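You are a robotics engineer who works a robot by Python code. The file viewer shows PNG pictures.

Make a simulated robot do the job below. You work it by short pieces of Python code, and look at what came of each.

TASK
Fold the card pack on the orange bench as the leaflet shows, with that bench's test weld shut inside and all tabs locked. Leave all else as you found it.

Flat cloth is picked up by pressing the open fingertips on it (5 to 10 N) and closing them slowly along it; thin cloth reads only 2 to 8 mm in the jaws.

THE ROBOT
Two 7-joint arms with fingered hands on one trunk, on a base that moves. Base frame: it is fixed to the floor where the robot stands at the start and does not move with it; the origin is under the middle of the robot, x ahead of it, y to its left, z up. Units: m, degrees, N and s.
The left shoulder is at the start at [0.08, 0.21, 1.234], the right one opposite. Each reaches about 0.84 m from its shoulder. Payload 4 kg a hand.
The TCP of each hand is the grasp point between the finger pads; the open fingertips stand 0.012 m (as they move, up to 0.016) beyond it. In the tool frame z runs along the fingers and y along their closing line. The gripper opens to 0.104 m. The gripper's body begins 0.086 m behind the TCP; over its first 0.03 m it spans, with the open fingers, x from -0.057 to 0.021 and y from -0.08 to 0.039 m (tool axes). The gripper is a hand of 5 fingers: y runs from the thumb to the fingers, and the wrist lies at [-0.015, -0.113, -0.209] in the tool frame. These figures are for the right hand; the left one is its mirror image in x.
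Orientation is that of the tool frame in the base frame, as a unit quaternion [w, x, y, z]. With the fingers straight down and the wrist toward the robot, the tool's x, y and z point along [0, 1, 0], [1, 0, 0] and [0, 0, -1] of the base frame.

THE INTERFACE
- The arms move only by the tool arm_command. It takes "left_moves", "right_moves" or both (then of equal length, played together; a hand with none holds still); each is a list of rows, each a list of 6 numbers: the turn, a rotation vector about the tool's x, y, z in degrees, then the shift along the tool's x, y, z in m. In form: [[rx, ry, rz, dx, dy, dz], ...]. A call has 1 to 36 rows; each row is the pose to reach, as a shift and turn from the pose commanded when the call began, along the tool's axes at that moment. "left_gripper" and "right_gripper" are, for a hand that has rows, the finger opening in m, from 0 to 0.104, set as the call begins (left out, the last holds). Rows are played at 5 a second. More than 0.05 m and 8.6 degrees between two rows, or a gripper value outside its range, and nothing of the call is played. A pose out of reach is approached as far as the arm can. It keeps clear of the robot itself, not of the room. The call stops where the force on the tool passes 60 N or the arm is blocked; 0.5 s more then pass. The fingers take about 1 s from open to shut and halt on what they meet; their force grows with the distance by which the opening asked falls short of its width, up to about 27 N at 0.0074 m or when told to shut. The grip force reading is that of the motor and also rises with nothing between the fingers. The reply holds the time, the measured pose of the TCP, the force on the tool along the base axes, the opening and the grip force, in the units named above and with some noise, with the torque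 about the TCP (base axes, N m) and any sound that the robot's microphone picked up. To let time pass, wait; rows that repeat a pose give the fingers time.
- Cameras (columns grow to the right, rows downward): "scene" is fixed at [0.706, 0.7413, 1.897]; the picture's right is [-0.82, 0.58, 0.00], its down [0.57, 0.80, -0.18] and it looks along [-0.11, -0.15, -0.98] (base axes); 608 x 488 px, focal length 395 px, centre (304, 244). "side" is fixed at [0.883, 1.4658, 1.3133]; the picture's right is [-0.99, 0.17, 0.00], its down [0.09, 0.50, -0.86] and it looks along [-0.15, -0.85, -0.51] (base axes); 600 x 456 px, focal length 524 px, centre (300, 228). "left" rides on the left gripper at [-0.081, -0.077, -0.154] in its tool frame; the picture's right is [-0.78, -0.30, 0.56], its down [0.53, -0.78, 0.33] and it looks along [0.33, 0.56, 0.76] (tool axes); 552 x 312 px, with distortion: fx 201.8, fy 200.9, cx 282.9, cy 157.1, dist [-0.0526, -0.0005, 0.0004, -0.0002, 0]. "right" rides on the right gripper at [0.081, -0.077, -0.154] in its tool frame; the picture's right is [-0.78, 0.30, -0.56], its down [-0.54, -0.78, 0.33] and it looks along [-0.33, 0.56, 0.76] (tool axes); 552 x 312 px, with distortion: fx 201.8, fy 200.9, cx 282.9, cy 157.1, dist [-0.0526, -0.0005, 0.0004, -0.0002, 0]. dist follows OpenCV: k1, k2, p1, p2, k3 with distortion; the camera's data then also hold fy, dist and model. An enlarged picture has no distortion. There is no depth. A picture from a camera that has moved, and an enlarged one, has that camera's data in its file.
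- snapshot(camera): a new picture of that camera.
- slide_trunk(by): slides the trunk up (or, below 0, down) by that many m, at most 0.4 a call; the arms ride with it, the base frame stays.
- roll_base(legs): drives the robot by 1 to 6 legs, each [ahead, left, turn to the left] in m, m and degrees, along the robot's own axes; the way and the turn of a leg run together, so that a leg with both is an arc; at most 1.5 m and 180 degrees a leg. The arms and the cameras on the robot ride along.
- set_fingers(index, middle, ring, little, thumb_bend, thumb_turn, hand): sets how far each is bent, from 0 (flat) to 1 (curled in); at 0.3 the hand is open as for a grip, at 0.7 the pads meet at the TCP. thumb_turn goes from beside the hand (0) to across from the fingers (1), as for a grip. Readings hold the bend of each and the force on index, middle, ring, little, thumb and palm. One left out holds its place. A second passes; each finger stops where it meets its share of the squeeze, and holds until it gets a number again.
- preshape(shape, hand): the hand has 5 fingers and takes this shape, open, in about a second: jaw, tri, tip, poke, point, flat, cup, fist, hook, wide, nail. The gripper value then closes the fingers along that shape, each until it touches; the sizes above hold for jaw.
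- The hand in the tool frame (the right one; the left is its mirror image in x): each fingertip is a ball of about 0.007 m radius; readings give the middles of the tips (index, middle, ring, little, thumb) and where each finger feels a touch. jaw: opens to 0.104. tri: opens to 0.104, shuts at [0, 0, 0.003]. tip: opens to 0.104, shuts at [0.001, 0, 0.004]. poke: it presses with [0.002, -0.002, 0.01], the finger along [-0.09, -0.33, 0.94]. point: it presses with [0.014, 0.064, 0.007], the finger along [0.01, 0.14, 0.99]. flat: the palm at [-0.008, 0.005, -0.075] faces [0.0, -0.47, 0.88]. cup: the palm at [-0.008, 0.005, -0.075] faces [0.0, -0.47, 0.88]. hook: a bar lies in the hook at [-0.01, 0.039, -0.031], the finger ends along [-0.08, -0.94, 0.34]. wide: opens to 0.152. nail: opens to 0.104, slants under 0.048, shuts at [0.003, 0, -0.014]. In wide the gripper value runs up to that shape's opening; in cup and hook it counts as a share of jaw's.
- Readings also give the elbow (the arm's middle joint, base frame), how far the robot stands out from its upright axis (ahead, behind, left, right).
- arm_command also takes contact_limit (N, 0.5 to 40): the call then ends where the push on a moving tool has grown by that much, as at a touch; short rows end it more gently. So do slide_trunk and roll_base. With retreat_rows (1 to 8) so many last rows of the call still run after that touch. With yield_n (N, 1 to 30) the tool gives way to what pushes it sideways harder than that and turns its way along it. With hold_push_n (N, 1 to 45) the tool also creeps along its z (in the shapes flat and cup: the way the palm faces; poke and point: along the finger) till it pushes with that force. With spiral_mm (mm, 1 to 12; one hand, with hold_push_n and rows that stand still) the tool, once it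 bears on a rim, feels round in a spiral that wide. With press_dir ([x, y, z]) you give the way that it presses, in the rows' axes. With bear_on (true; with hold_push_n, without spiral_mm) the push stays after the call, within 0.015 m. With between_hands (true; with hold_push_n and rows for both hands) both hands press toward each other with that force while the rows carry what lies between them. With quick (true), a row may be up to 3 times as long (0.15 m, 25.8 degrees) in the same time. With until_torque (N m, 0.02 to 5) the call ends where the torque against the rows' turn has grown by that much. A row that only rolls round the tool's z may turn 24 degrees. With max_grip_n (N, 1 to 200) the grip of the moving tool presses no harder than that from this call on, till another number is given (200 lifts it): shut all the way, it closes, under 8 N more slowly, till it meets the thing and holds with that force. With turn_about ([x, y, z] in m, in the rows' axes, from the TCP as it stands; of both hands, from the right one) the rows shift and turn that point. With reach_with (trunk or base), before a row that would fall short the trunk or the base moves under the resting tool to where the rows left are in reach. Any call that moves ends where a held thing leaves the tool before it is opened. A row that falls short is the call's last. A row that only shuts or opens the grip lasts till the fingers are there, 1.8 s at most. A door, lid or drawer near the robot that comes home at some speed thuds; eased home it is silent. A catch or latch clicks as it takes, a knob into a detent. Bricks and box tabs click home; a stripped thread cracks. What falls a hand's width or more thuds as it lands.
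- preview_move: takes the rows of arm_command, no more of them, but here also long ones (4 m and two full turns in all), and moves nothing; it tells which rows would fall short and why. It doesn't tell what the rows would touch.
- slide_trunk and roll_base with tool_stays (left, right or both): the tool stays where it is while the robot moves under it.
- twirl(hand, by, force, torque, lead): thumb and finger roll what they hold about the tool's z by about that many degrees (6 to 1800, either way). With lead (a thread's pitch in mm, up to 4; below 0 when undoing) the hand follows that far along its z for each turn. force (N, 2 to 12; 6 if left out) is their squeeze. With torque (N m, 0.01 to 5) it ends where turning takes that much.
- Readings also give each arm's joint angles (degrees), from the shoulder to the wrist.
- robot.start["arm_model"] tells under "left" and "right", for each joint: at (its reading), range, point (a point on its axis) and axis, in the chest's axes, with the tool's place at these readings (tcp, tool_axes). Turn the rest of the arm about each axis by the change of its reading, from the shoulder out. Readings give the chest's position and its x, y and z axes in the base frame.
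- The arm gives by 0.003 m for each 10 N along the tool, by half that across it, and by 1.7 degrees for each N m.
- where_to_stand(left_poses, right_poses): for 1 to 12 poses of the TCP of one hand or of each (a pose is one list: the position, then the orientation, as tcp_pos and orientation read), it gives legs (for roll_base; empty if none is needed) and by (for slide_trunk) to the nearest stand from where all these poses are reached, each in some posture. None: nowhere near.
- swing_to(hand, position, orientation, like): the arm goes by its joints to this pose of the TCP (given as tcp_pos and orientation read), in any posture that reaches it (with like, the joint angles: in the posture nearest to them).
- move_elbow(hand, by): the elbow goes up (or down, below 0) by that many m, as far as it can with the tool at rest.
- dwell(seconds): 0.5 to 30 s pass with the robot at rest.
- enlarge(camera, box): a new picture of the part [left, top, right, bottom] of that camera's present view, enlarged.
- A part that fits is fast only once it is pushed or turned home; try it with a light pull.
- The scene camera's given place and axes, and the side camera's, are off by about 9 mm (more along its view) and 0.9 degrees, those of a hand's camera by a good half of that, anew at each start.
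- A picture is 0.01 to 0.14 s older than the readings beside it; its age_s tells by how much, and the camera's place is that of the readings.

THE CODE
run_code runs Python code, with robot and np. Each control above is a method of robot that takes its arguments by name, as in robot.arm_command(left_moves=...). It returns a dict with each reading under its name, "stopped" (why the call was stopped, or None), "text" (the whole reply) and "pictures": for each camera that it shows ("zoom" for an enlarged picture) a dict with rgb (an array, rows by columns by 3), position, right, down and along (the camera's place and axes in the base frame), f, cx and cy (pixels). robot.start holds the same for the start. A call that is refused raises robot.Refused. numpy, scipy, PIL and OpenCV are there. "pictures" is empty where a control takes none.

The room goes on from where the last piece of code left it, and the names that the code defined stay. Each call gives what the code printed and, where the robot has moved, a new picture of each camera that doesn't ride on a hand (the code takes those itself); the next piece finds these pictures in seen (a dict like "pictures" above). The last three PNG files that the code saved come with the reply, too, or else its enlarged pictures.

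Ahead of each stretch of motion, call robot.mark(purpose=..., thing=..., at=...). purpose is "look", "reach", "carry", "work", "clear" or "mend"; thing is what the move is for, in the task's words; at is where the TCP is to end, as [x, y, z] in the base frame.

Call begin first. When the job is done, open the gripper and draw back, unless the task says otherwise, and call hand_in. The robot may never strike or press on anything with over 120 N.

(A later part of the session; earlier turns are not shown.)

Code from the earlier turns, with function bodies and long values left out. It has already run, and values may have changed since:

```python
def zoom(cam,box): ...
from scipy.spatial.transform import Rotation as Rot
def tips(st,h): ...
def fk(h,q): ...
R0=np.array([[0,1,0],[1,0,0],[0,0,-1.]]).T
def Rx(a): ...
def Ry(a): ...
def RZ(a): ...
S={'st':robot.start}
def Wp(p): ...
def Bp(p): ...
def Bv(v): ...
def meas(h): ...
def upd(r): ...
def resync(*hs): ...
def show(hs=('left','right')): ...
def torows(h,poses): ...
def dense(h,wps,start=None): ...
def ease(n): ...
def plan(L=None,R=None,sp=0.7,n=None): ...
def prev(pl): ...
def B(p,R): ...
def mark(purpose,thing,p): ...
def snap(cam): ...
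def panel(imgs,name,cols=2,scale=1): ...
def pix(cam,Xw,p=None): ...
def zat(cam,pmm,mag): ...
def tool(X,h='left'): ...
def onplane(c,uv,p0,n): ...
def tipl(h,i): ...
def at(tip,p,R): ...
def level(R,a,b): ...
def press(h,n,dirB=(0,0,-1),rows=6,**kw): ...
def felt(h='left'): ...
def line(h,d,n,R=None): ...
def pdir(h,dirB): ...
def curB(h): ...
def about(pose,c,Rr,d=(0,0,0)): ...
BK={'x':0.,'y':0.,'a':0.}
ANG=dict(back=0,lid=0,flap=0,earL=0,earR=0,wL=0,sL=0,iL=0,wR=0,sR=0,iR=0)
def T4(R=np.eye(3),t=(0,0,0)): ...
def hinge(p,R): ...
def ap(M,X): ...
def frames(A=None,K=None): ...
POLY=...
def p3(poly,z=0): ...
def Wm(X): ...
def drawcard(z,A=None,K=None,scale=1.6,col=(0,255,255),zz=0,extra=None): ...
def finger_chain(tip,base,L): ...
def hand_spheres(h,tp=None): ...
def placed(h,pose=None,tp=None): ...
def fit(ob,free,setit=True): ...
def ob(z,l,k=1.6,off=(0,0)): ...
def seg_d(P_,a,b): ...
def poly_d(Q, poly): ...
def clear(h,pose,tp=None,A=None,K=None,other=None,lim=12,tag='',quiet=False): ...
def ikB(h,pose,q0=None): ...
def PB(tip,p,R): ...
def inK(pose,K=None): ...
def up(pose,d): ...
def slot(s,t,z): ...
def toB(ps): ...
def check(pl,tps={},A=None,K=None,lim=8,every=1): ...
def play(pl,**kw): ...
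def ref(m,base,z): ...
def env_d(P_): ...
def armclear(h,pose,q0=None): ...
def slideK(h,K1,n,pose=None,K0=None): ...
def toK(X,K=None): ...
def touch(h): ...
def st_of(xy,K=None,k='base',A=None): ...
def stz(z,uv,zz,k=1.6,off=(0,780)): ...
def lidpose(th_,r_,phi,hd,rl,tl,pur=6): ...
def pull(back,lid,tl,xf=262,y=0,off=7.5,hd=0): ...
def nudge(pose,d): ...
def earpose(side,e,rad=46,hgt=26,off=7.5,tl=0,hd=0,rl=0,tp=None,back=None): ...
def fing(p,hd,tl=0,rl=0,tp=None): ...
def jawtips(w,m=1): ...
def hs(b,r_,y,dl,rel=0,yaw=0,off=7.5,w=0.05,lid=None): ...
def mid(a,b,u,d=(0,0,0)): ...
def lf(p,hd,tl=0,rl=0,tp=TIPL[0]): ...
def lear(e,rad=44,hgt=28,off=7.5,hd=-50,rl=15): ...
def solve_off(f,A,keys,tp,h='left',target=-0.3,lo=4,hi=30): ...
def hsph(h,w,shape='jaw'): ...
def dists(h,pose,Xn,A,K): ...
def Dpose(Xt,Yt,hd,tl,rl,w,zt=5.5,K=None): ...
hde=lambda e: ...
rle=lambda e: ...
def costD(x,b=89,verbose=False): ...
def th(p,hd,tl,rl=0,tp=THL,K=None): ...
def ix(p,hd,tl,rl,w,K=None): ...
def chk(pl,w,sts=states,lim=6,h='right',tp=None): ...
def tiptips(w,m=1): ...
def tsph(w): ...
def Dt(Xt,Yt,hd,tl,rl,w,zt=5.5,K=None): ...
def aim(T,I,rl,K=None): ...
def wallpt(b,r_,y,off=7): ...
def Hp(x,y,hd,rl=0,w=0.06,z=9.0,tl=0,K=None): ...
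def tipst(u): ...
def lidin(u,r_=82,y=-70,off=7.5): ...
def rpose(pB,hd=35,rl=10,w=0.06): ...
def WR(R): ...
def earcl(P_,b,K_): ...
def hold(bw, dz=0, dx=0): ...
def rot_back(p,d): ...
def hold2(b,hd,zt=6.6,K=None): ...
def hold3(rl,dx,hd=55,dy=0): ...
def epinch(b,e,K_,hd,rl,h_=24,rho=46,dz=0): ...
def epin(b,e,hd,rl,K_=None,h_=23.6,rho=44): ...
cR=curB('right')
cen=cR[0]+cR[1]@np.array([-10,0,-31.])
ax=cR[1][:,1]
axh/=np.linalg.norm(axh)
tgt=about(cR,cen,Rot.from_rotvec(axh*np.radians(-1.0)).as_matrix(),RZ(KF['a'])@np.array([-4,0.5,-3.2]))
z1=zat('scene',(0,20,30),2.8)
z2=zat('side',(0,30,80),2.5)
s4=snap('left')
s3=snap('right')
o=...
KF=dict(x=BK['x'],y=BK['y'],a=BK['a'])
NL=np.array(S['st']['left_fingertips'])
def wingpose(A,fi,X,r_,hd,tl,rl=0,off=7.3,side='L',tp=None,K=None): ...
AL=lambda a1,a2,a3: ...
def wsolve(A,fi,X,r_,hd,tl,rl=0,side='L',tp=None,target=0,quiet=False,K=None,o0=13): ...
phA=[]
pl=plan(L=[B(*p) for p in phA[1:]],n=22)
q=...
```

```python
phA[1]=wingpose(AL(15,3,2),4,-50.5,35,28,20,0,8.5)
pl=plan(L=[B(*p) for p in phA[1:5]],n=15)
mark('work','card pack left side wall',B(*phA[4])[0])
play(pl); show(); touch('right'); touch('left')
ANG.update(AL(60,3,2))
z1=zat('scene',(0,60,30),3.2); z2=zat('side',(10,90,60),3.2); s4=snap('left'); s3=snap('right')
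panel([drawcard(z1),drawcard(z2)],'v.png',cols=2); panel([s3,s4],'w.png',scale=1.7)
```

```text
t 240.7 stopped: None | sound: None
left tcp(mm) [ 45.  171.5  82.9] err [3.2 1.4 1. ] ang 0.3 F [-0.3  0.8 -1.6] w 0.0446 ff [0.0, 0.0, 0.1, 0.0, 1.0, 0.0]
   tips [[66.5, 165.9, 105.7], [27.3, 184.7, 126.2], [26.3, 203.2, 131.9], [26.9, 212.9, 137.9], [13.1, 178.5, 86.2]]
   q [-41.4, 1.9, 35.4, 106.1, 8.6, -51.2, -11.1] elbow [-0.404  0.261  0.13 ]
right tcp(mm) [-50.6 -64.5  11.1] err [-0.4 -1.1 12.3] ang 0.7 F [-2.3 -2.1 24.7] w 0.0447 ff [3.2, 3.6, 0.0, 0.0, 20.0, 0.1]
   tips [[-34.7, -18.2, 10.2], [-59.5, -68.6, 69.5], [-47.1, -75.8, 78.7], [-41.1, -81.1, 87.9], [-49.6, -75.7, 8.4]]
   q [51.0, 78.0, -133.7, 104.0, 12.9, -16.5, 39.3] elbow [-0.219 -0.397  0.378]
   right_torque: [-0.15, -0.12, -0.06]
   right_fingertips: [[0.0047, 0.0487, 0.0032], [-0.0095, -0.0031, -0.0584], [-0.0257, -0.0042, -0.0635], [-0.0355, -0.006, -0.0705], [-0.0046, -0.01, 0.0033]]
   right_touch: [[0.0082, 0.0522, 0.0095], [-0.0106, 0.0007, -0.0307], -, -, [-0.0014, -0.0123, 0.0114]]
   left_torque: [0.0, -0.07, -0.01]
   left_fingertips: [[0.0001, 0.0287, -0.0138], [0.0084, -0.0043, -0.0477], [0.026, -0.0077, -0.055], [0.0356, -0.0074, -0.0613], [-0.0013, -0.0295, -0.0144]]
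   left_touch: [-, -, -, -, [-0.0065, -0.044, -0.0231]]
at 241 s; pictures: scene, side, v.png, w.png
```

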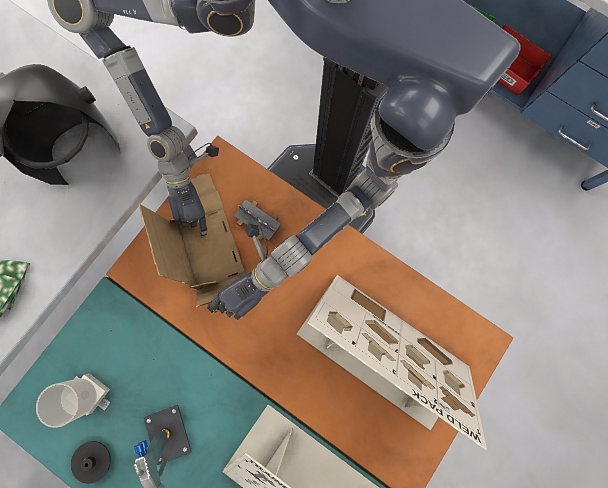

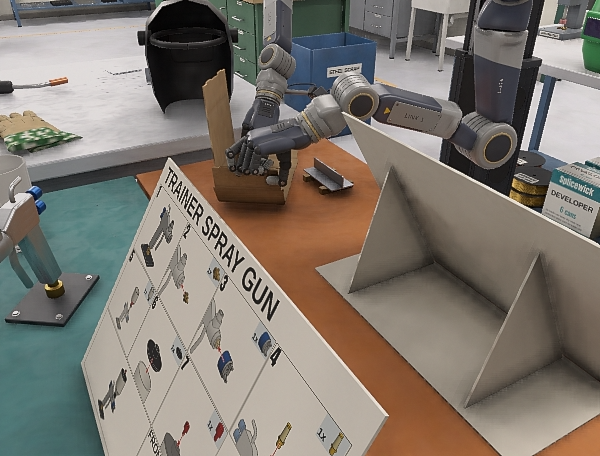

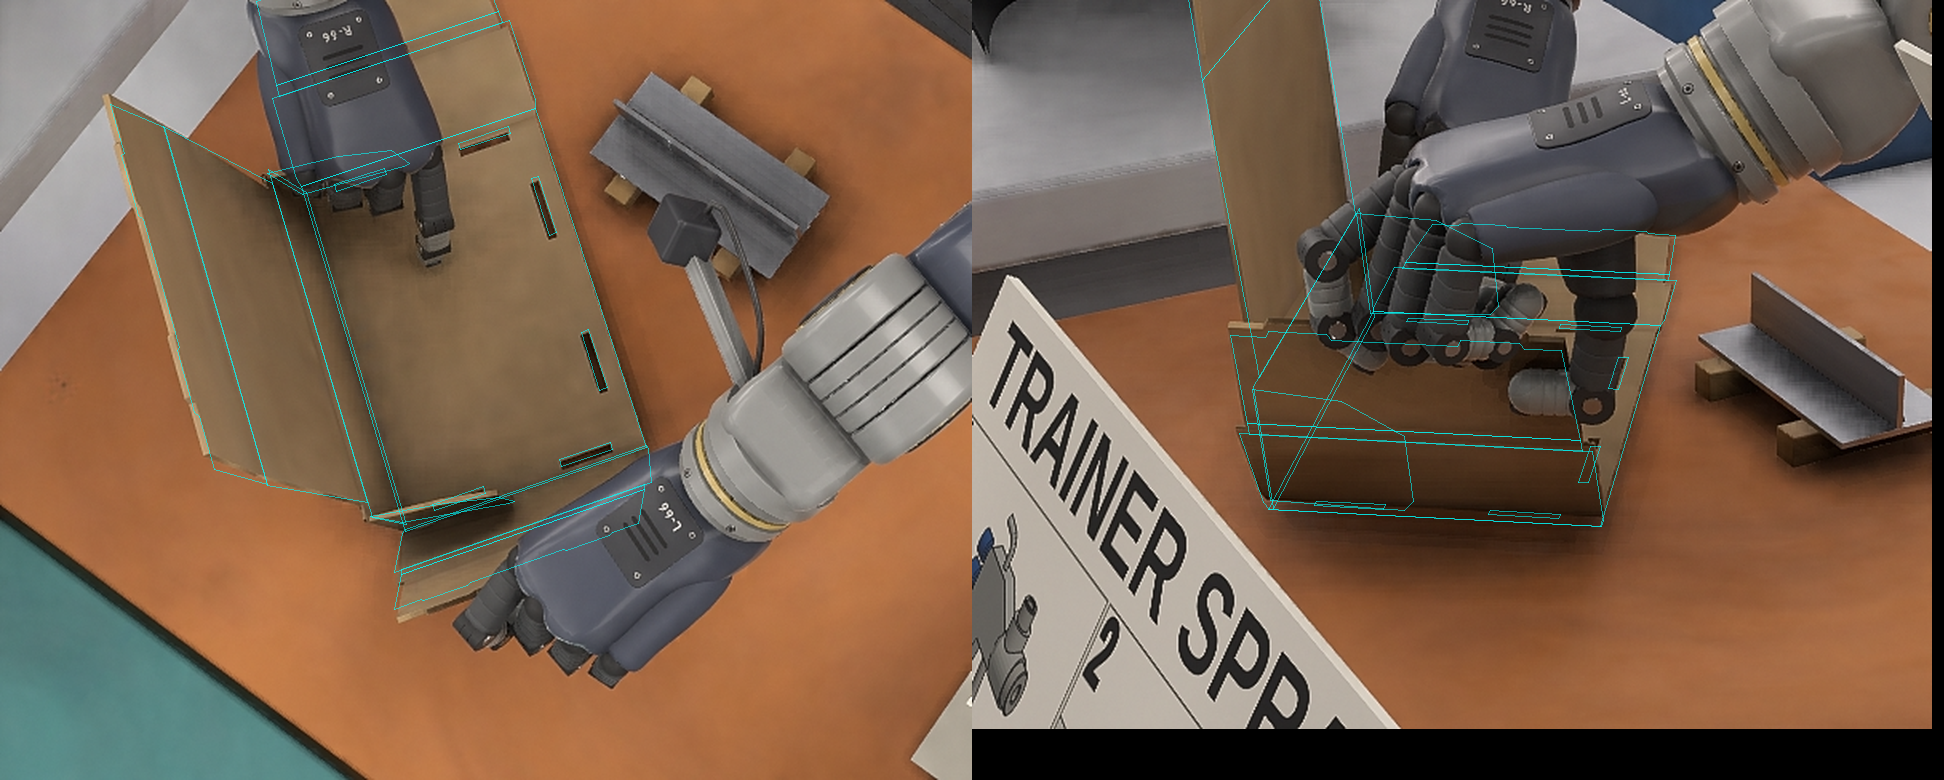

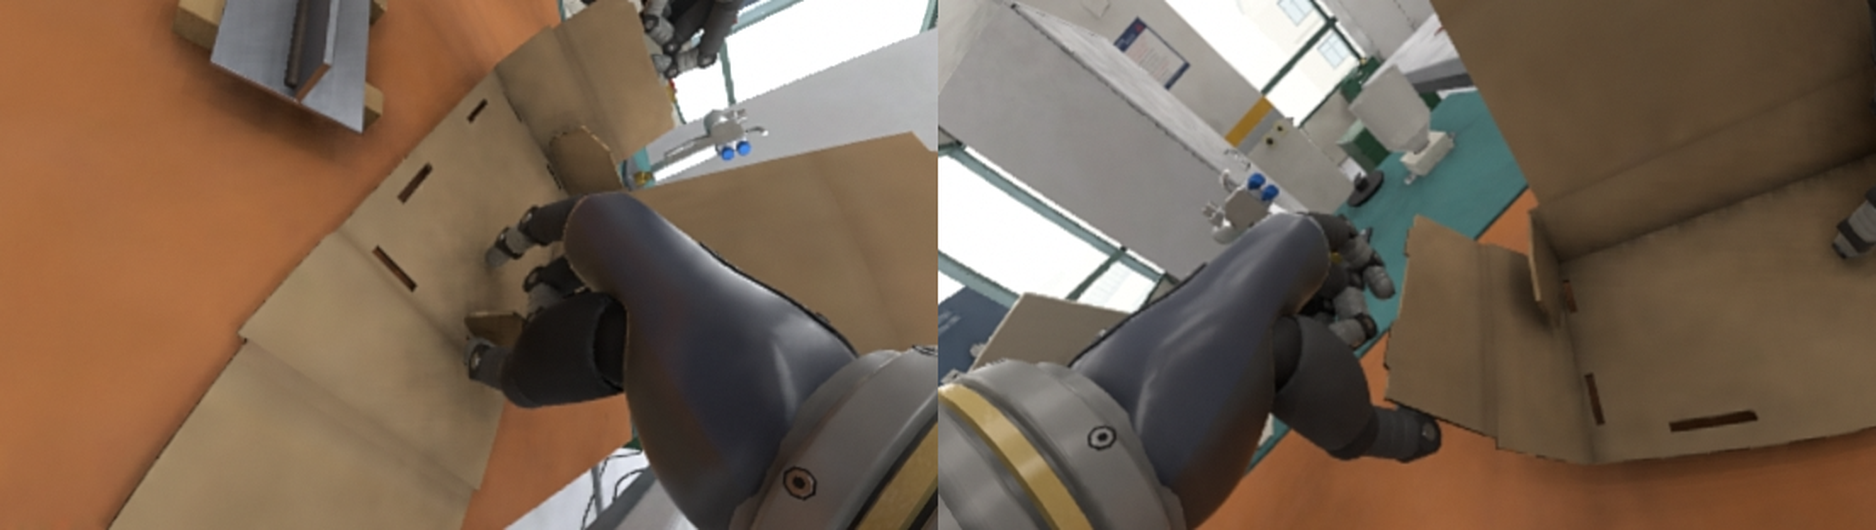

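```python
o=ob(z1,[((107,96),'flap',(291,-84.2,-1.3)),((207,455),'flap',(291,84.2,-1.3)),((366,518),'back',(119.5,95.5,-1.3)),((484,142),'base',(-35,-92)),((543,207),'base',(-54.4,-45)),((594,361),'base',(-54.4,45)),((586,455),'base',(-35,92)),((398,619),'iL',(60.6,209,-1.3)),((496,493),'earL',(101.6,157,-1.3))])
o+=ob(z2,[((1229,325),'iL',(60.6,209,-1.3)),((1240,430),'wL',(67.7,152,-2.7)),((1597,449),'wL',(-67.7,152,-2.7)),((1566,340),'iL',(-60.6,209,-1.3))],off=(972,0))
BK.update(px=66.5,py=-99)
fit(o,['x','y','a','rx','back','lid','wL','sL','earL'])
KF=dict(x=BK['x'],y=BK['y'],a=BK['a'])
print([l for l in S['st']['text'].split('\n') if l.startswith('right') and ('bend' in l)])
clear('left',None,lim=6)
phB=[]
for A_,fi,X_,r_,hd,tl in((AL(72,3,2),4,-51,38,7,18),(AL(84,3,2),4,-51,39,0,12),(AL(91,8,3),0,6,40,-12,6),(AL(92,25,4),0,4,40,-27,2),(AL(92,50,4),0,2,40,-47,0),(AL(92,75,4),0,0,40,-65,-4),(AL(92,98,5),0,-3,39,-80,-8),(AL(91,103,18),0,-4,38,-88,-10),(AL(90,100,38),0,-4,36,-90,-10)):
    phB.append(wsolve(A_,fi,X_,r_,hd,tl,o0=13 if fi==4 else 35))
q=None
for p in phB:
    q,e,el,wr,o_=armclear('left',p,q); print(q,e,el,wr,o_)
```

```text
{'x': np.float64(-22.5), 'y': np.float64(21.4), 'a': np.float64(-29.1), 'rx': np.float64(3.0), 'back': np.float64(84.3), 'lid': np.float64(1.0), 'wL': np.float64(55.3), 'sL': np.float64(6.6), 'earL': np.float64(83.2)} res [-1.2 -1.2  0.7  0.1  0.3  0.9  0.  -0.1  0.5  0.4  0.5 -0.3  0.8  0.1  0.5 -1.   0.1 -0.   1.   0.8 -1.   0.7 -1.2 -1.2 -0.7  0. ]
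['right_bend: [0.38, 1.0, 1.0, 1.0, 0.68, 1.0]']
 {'iL:thumb': -1.9, 'iL:thtip': 1.8}
[72, 3, 2] off 9.0 touch thtip X -62 r 36 {'iL:thumb': 4.2} [-51.0, 131.0, 102.0]
[84, 3, 2] off 8.0 touch thtip X -62 r 39 {'iL:thumb': 5.4, 'iL:f0tip': 2.5, 'iL:f0': 3.4} [-51.0, 109.0, 108.0]
[91, 8, 3] off 10.75 touch f0 X 20 r 50 {'iL:f0tip': 2.0} [6.0, 95.0, 110.0]
[92, 25, 4] off 11.0 touch f0 X 17 r 51 {'iL:f0tip': 2.1} [4.0, 79.0, 108.0]
[92, 50, 4] off 7.5 touch f0tip X 6 r 47 {'iL:f0': 0.2} [2.0, 59.0, 94.0]
[92, 75, 4] off 6.75 touch f0tip X 0 r 40 {'iL:f0': 4.4} [0.0, 48.0, 75.0]
[92, 98, 5] off 7.0 touch f0tip X -3 r 39 {'wL:thtip': 3.0, 'sL:thtip': 4.3} [-3.0, 48.0, 56.0]
[91, 103, 18] off 6.75 touch f0tip X -4 r 38 {'iL:f1': 4.8} [-4.0, 53.0, 45.0]
[90, 100, 38] off 10.5 touch f1 X 4 r 5 {'wL:f2': 5.9, 'sL:f2': 2.0, 'sL:f1': 1.9, 'sL:f1tip': 4.4, 'iL:f2': 2.0, 'iL:f1tip': 4.4, 'iL:f0tip': 3.5} [-4.0, 57.0, 40.0]
[-41.   4.  35. 108.  14. -59. -19.] 0.0 [-396.  248.  131.] [-126.  227.  262.] {}
[-40.  10.  34. 107.  14. -71. -24.] 0.0 [-374.  229.  133.] [-112.  215.  281.] {}
[-35.  17.  33. 102.  17. -83. -37.] 0.0 [-343.  211.  139.] [-83. 219. 290.] {}
[-31.  23.  31.  96.  20. -93. -51.] 0.0 [-312.  200.  149.] [-52. 220. 298.] {}
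[ -27.   29.   27.   86.   23. -101.  -68.] 0.0 [-283.  195.  160.] [-12. 213. 289.] {}
[ -23.   34.   22.   75.   22. -106.  -83.] 0.0 [-256.  193.  173.] [ 25. 190. 280.] {}
[ -21.   38.   16.   66.   19. -108.  -95.] 0.0 [-238.  194.  184.] [ 49. 167. 269.] {}
[ -20.   40.   13.   61.   18. -108. -102.] 0.0 [-228.  196.  189.] [ 61. 157. 262.] {}
[ -19.   41.   13.   59.   18. -107. -105.] 0.0 [-224.  198.  191.] [ 66. 159. 257.] {}
at 241 s; pictures: none, as the robot has not moved
```

```python
KR=lambda rx:{**KF,'px':66.5,'py':-99,'rx':rx}
phB=[]
for A_,fi,X_,r_,hd,tl,rx in((AL(68,5,2),4,-51,38,7,18,3),(AL(81,5,2),4,-51,38,0,12,3),(AL(91,9,3),0,5,37,-12,6,3),(AL(92,25,4),0,4,36,-27,2,3),(AL(92,48,4),0,2,36,-46,0,2.5),(AL(92,72,4),0,0,37,-64,-4,1.3),(AL(92,92,5),0,-3,37,-78,-8,0)):
    phB.append(wsolve(A_,fi,X_,r_,hd,tl,o0=13 if fi==4 else 35,K=KR(rx)))
pl=plan(L=[B(*p) for p in phB[:5]],n=20); prev(pl)
```

```text
[68, 5, 2] off 9.0 touch thtip X -62 r 36 {'iL:thumb': 4.3} [-51.0, 136.0, 101.0]
[81, 5, 2] off 8.0 touch thtip X -62 r 38 {'iL:thumb': 5.3, 'iL:f0tip': 2.1, 'iL:f0': 2.5} [-51.0, 113.0, 107.0]
[91, 9, 3] off 10.5 touch f0 X 19 r 47 {'iL:f0tip': 1.9} [5.0, 95.0, 107.0]
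[92, 25, 4] off 11.0 touch f0 X 17 r 47 {'iL:f0tip': 2.1} [4.0, 81.0, 104.0]
[92, 48, 4] off 9.0 touch f0 X 11 r 50 {'iL:f0tip': 1.1} [2.0, 65.0, 93.0]
[92, 72, 4] off 6.75 touch f0tip X 0 r 37 {'iL:f0': 2.2} [0.0, 54.0, 73.0]
[92, 92, 5] off 7.0 touch f0tip X -3 r 37 {} [-3.0, 53.0, 54.0]
every row is in reach
left fingertips at the last pose, as now bent (base frame): [[0.815, 0.507, 0.899], [0.808, 0.54, 0.931], [0.82, 0.551, 0.939], [0.829, 0.557, 0.945], [0.786, 0.558, 0.9]]
at 241 s; pictures: scene, side
```

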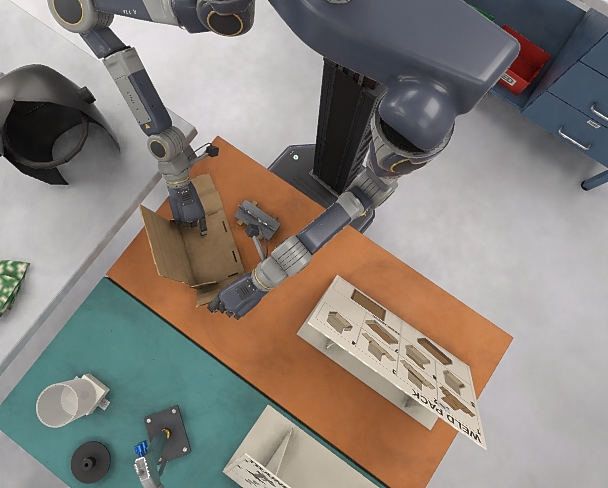

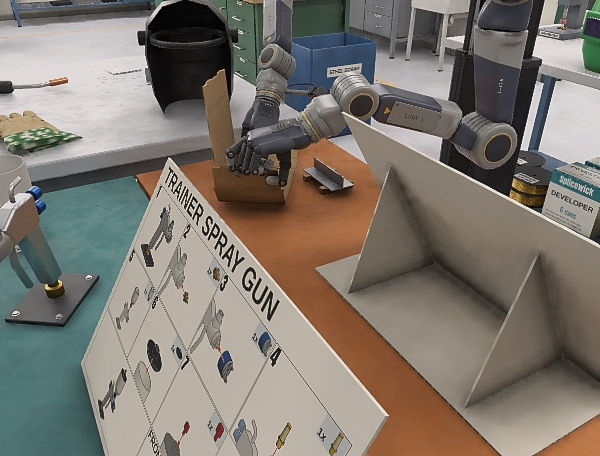

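```python
pl=plan(L=[B(*p) for p in phB[:4]],n=16)
mark('work','card pack left inner wall',B(*phB[3])[0])
play(pl,max_grip_n=200); show(); touch('right'); touch('left')
ANG.update(AL(92,25,4)); ANG['earL']=90
z1=zat('scene',(0,60,30),3.2); z2=zat('side',(10,90,60),3.2); s4=snap('left'); s3=snap('right')
panel([drawcard(z1),drawcard(z2)],'v.png',cols=2); panel([s3,s4],'w.png',scale=1.7)
```

```text
t 244.4 stopped: None | sound: None
left tcp(mm) [  6.  112.1  95.9] err [ 1.6 -1.2  6.2] ang 0.6 F [ 1.4 -0.7  6.9] w 0.0447 ff [6.2, 0.0, 0.0, 0.0, 0.0, 0.1]
   tips [[21.4, 87.1, 110.7], [9.4, 122.1, 143.3], [21.9, 134.9, 150.5], [29.9, 140.3, 156.8], [-11.8, 136.4, 108.9]]
   q [-32.7, 23.9, 33.4, 96.7, 19.6, -93.7, -51.9] elbow [-0.312  0.195  0.149]
right tcp(mm) [-52.4 -65.1   9.7] err [-2.2 -1.7 11. ] ang 0.9 F [-2.3  0.  22.4] w 0.0404 ff [0.0, 4.6, 0.1, 0.1, 22.3, 0.0]
   tips [[-40.5, -22.2, 7.5], [-61.1, -68.7, 68.2], [-48.6, -75.8, 77.4], [-42.6, -80.9, 86.6], [-49.8, -76.8, 8.1]]
   q [50.6, 78.3, -133.8, 104.2, 13.2, -16.8, 39.4] elbow [-0.215 -0.395  0.382]
   right_torque: [-0.37, -0.05, -0.03]
   right_fingertips: [[0.007, 0.0439, 0.0031], [-0.0095, -0.0031, -0.0584], [-0.0257, -0.0042, -0.0635], [-0.0355, -0.006, -0.0705], [-0.0064, -0.0098, 0.0028]]
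   right_touch: [-, [-0.01, 0.0033, -0.0298], -, -, [-0.0035, -0.0116, 0.0113]]
   left_torque: [-0.13, -0.11, -0.01]
   left_fingertips: [[-0.0011, 0.03, -0.0135], [0.0084, -0.0043, -0.0477], [0.026, -0.0077, -0.055], [0.0356, -0.0074, -0.0613], [-0.0013, -0.0295, -0.0144]]
   left_touch: [[0.0002, 0.0256, -0.0069], -, -, -, -]
at 244 s; pictures: scene, side, v.png, w.png
```

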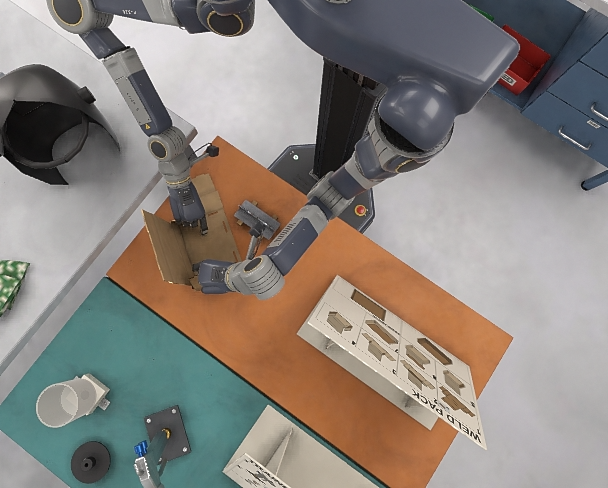

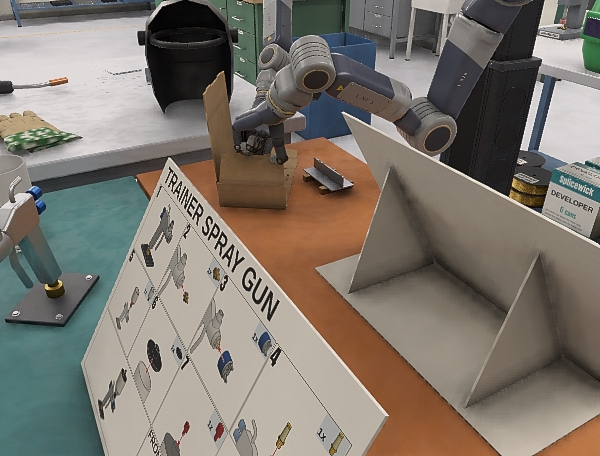

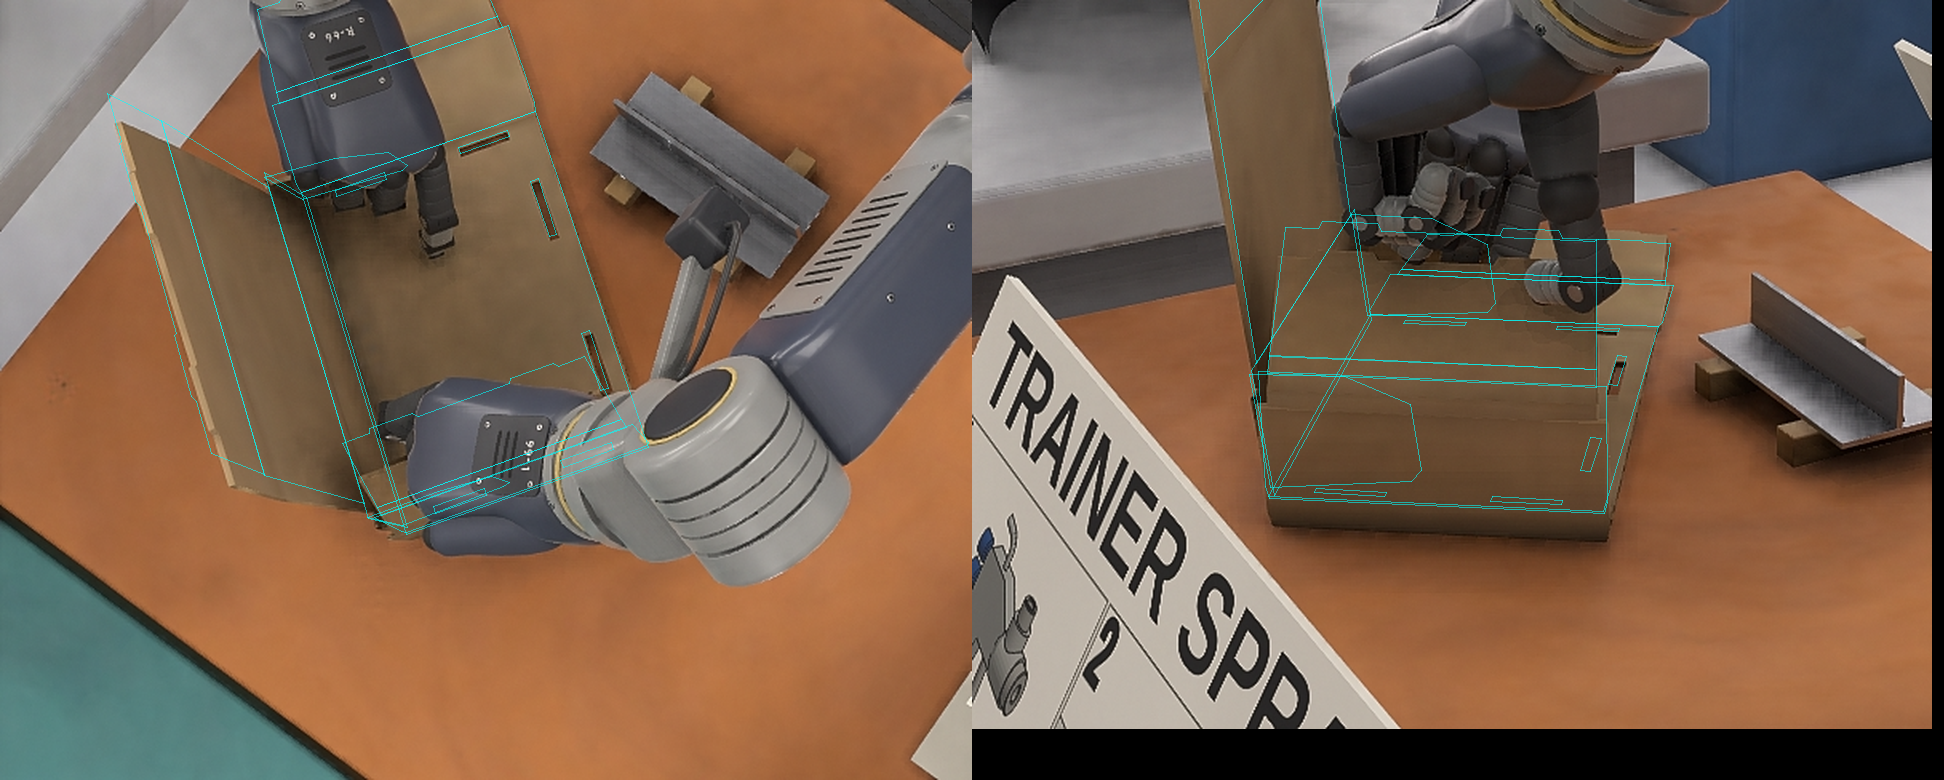

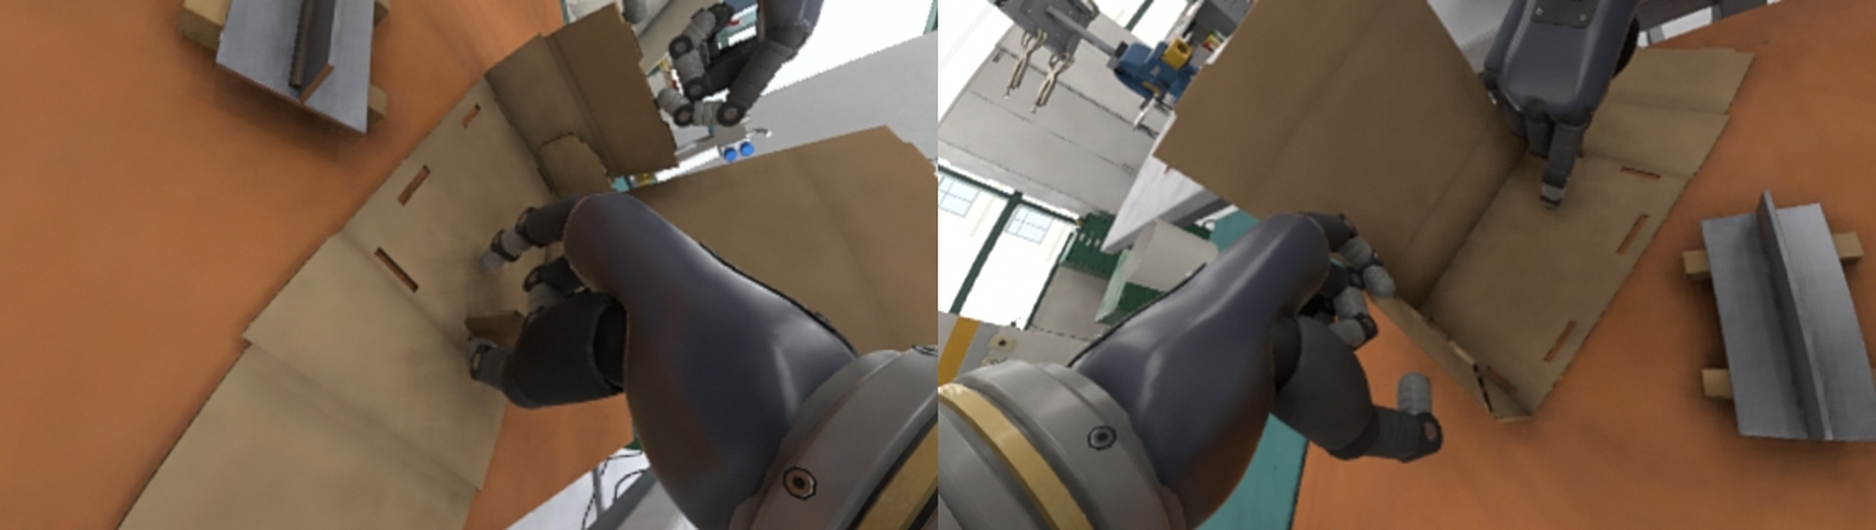

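```python
BK.update(rx=0); ANG.update(AL(86,20,8))
print(np.round(toK(Bp(tips(S['st'],'left'))*1000,KF),1))
z4=zat('side',(25,110,60),5); z5=zoom('right',[290,0,452,125]); z6=zoom('left',[240,150,400,270])
panel([drawcard(z4,scale=2)],'v.png'); panel([z5,z6],'w.png',scale=1.6)
```

```text
[[  6.4  78.8 110.7]
 [-21.1 103.5 143.3]
 [-16.4 120.8 150.5]
 [-12.  129.4 156.8]
 [-46.6 105.8 108.9]]
at 244 s; pictures: v.png, w.png
```

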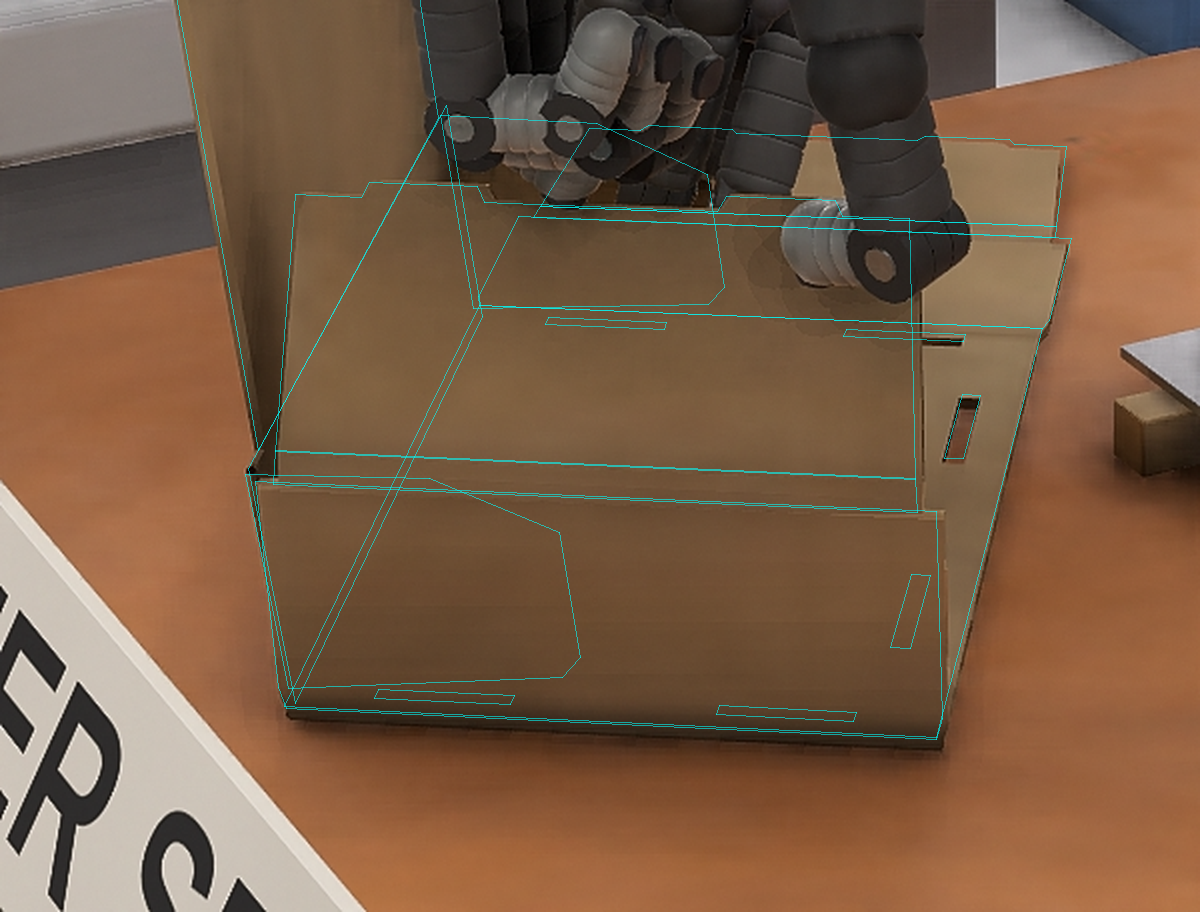

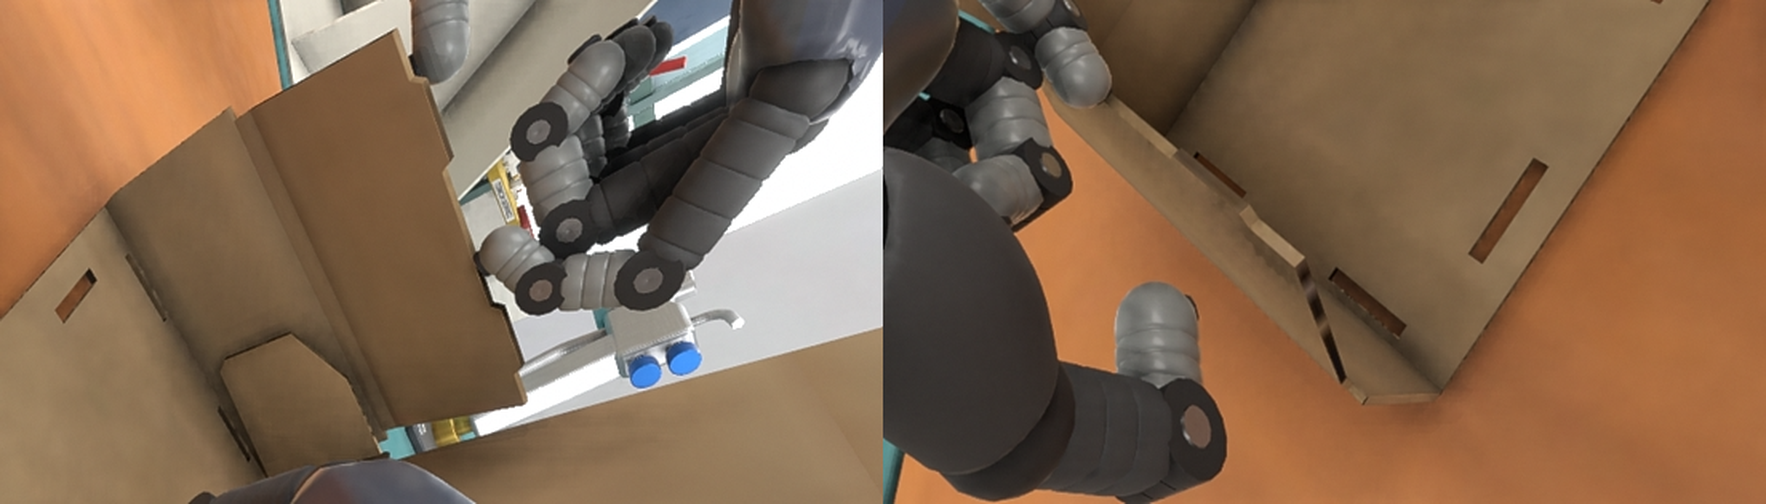

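```python
phC=[]
for A_,fi,X_,r_,hd,tl,rx in((AL(86,20,8),4,-50,36,-4,20,0),(AL(90,34,9),4,-50,35,-3,18,1),(AL(91,54,10),4,-50,36,-4,12,1),(AL(92,74,11),4,-50,37,-8,4,0.5),(AL(92,84,12),0,4,37,-30,-4,0),(AL(92,88,13),0,0,37,-58,-9,0),(AL(92,92,14),0,-3,37,-82,-11,0)):
    phC.append(wsolve(A_,fi,X_,r_,hd,tl,o0=13 if fi==4 else 35,K=KR(rx)))
    print('     idx/thumb',np.round(toK(phC[-1][0]+NL[[0,4]]*1000@phC[-1][1].T,KF)).tolist())
cL=curB('left'); Wm0=mid(cL,phC[0],0.5,(0,0,4))
print(np.round(toK(Wm0[0]+NL[[0,4]]*1000@Wm0[1].T,KF)).tolist()); clear('left',Wm0,NL,lim=8)
q=None
for p in phC:
    q,e,el,wr,o_=armclear('left',p,q); print(q,e,el,wr,o_)
```

```text
[86, 20, 8] off 8.0 touch thtip X -61 r 34 {'iL:thumb': 3.9} [-50.0, 95.0, 95.0]
     idx/thumb [[6.0, 92.0, 114.0], [-50.0, 95.0, 95.0]]
[90, 34, 9] off 8.5 touch thtip X -61 r 34 {'iL:thumb': 3.7} [-50.0, 77.0, 93.0]
     idx/thumb [[6.0, 75.0, 110.0], [-50.0, 77.0, 93.0]]
[91, 54, 10] off 8.0 touch thtip X -61 r 35 {'iL:thumb': 4.4} [-50.0, 62.0, 82.0]
     idx/thumb [[8.0, 59.0, 94.0], [-50.0, 62.0, 82.0]]
[92, 74, 11] off 7.25 touch thtip X -50 r 37 {'iL:thumb': 5.4, 'iL:f0tip': 3.4} [-50.0, 53.0, 65.0]
     idx/thumb [[9.0, 46.0, 69.0], [-50.0, 53.0, 65.0]]
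[92, 84, 12] off 7.0 touch f0tip X 4 r 37 {'wL:thumb': 5.2, 'sL:thtip': 2.2, 'sL:thumb': 3.4, 'iL:thtip': 0.5, 'iL:thumb': 3.5} [4.0, 53.0, 55.0]
     idx/thumb [[4.0, 53.0, 55.0], [-48.0, 81.0, 60.0]]
[92, 88, 13] off 7.0 touch f0tip X -0 r 37 {'wL:thtip': 2.8, 'sL:thtip': 2.1} [-0.0, 52.0, 51.0]
     idx/thumb [[-0.0, 52.0, 51.0], [-32.0, 101.0, 61.0]]
[92, 92, 14] off 7.0 touch f0tip X -3 r 37 {} [-3.0, 53.0, 48.0]
     idx/thumb [[-3.0, 53.0, 48.0], [-12.0, 110.0, 60.0]]
[[6.0, 86.0, 114.0], [-51.0, 101.0, 103.0]]
 {'iL:f0tip': 3.3}
[-38.   2.  30. 108.  24. -58. -28.] 0.0 [-406.  258.  129.] [-133.  221.  249.] {}
[-41.   2.  28. 108.  18. -58. -22.] 0.0 [-406.  260.  129.] [-138.  200.  252.] {}
[-42.   5.  27. 106.  13. -64. -19.] 0.0 [-393.  249.  130.] [-129.  180.  255.] {}
[-42.  10.  26. 101.  11. -72. -22.] 0.0 [-374.  232.  132.] [-107.  163.  254.] {}
[-32.  21.  25.  90.  17. -88. -49.] 0.0 [-323.  207.  143.] [-47. 183. 260.] {}
[ -24.   31.   19.   76.   18. -101.  -75.] 0.0 [-270.  199.  164.] [ 12. 178. 267.] {}
[ -20.   39.   13.   64.   18. -107.  -96.] 0.0 [-235.  198.  184.] [ 51. 159. 267.] {}
at 244 s; pictures: none, as the robot has not moved
```

```python
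pl=plan(L=[B(*p) for p in [Wm0]+phC[:3]],n=16)
mark('work','card pack left inner wall',B(*phC[2])[0])
play(pl); show(); touch('right'); touch('left')
ANG.update(AL(91,54,10))
z1=zat('scene',(0,60,30),3.2); z4=zat('side',(20,100,50),4.2); z5=zoom('right',[290,0,452,125]); z6=zoom('left',[230,120,430,270])
panel([drawcard(z1),drawcard(z4)],'v.png',cols=2); panel([z5,z6],'w.png',scale=1.6)
```

```text
t 247.9 stopped: None | sound: None
left tcp(mm) [-7.9 83.  77.2] err [-0.1 -0.1  2.9] ang 0.3 F [1.3 1.6 1.6] w 0.0442 ff [0.1, 0.0, 0.1, 0.0, 2.4, 0.1]
   tips [[13.7, 67.7, 96.7], [-15.3, 97.9, 122.9], [-9.8, 115.3, 129.3], [-5.5, 123.9, 135.5], [-35.3, 99.3, 85.0]]
   q [-46.7, 5.2, 31.3, 106.9, 12.6, -64.4, -19.1] elbow [-0.395  0.248  0.129]
right tcp(mm) [-52.3 -65.2   9.5] err [-2.1 -1.7 10.8] ang 0.9 F [-2.2 -0.9 24.8] w 0.0382 ff [0.1, 4.3, 0.0, 0.1, 23.9, 0.0]
   tips [[-40.6, -24.6, 6.7], [-61.0, -68.7, 68.0], [-48.5, -75.8, 77.2], [-42.5, -80.9, 86.4], [-49.7, -76.8, 7.9]]
   q [50.6, 78.3, -133.8, 104.1, 13.1, -16.8, 39.4] elbow [-0.217 -0.395  0.382]
   right_torque: [-0.36, -0.13, -0.04]
   right_fingertips: [[0.0064, 0.0416, 0.0037], [-0.0095, -0.0031, -0.0584], [-0.0257, -0.0042, -0.0635], [-0.0355, -0.006, -0.0705], [-0.0064, -0.0098, 0.0028]]
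   right_touch: [-, [-0.0113, 0.0033, -0.0305], -, -, [-0.0035, -0.0105, 0.0114]]
   left_torque: [-0.01, 0.1, -0.08]
   left_fingertips: [[-0.0011, 0.03, -0.0135], [0.0084, -0.0043, -0.0477], [0.026, -0.0077, -0.055], [0.0356, -0.0074, -0.0613], [-0.0013, -0.0295, -0.0144]]
   left_touch: [-, -, -, -, [-0.0067, -0.0338, -0.0087]]
at 248 s; pictures: scene, side, v.png, w.png
```

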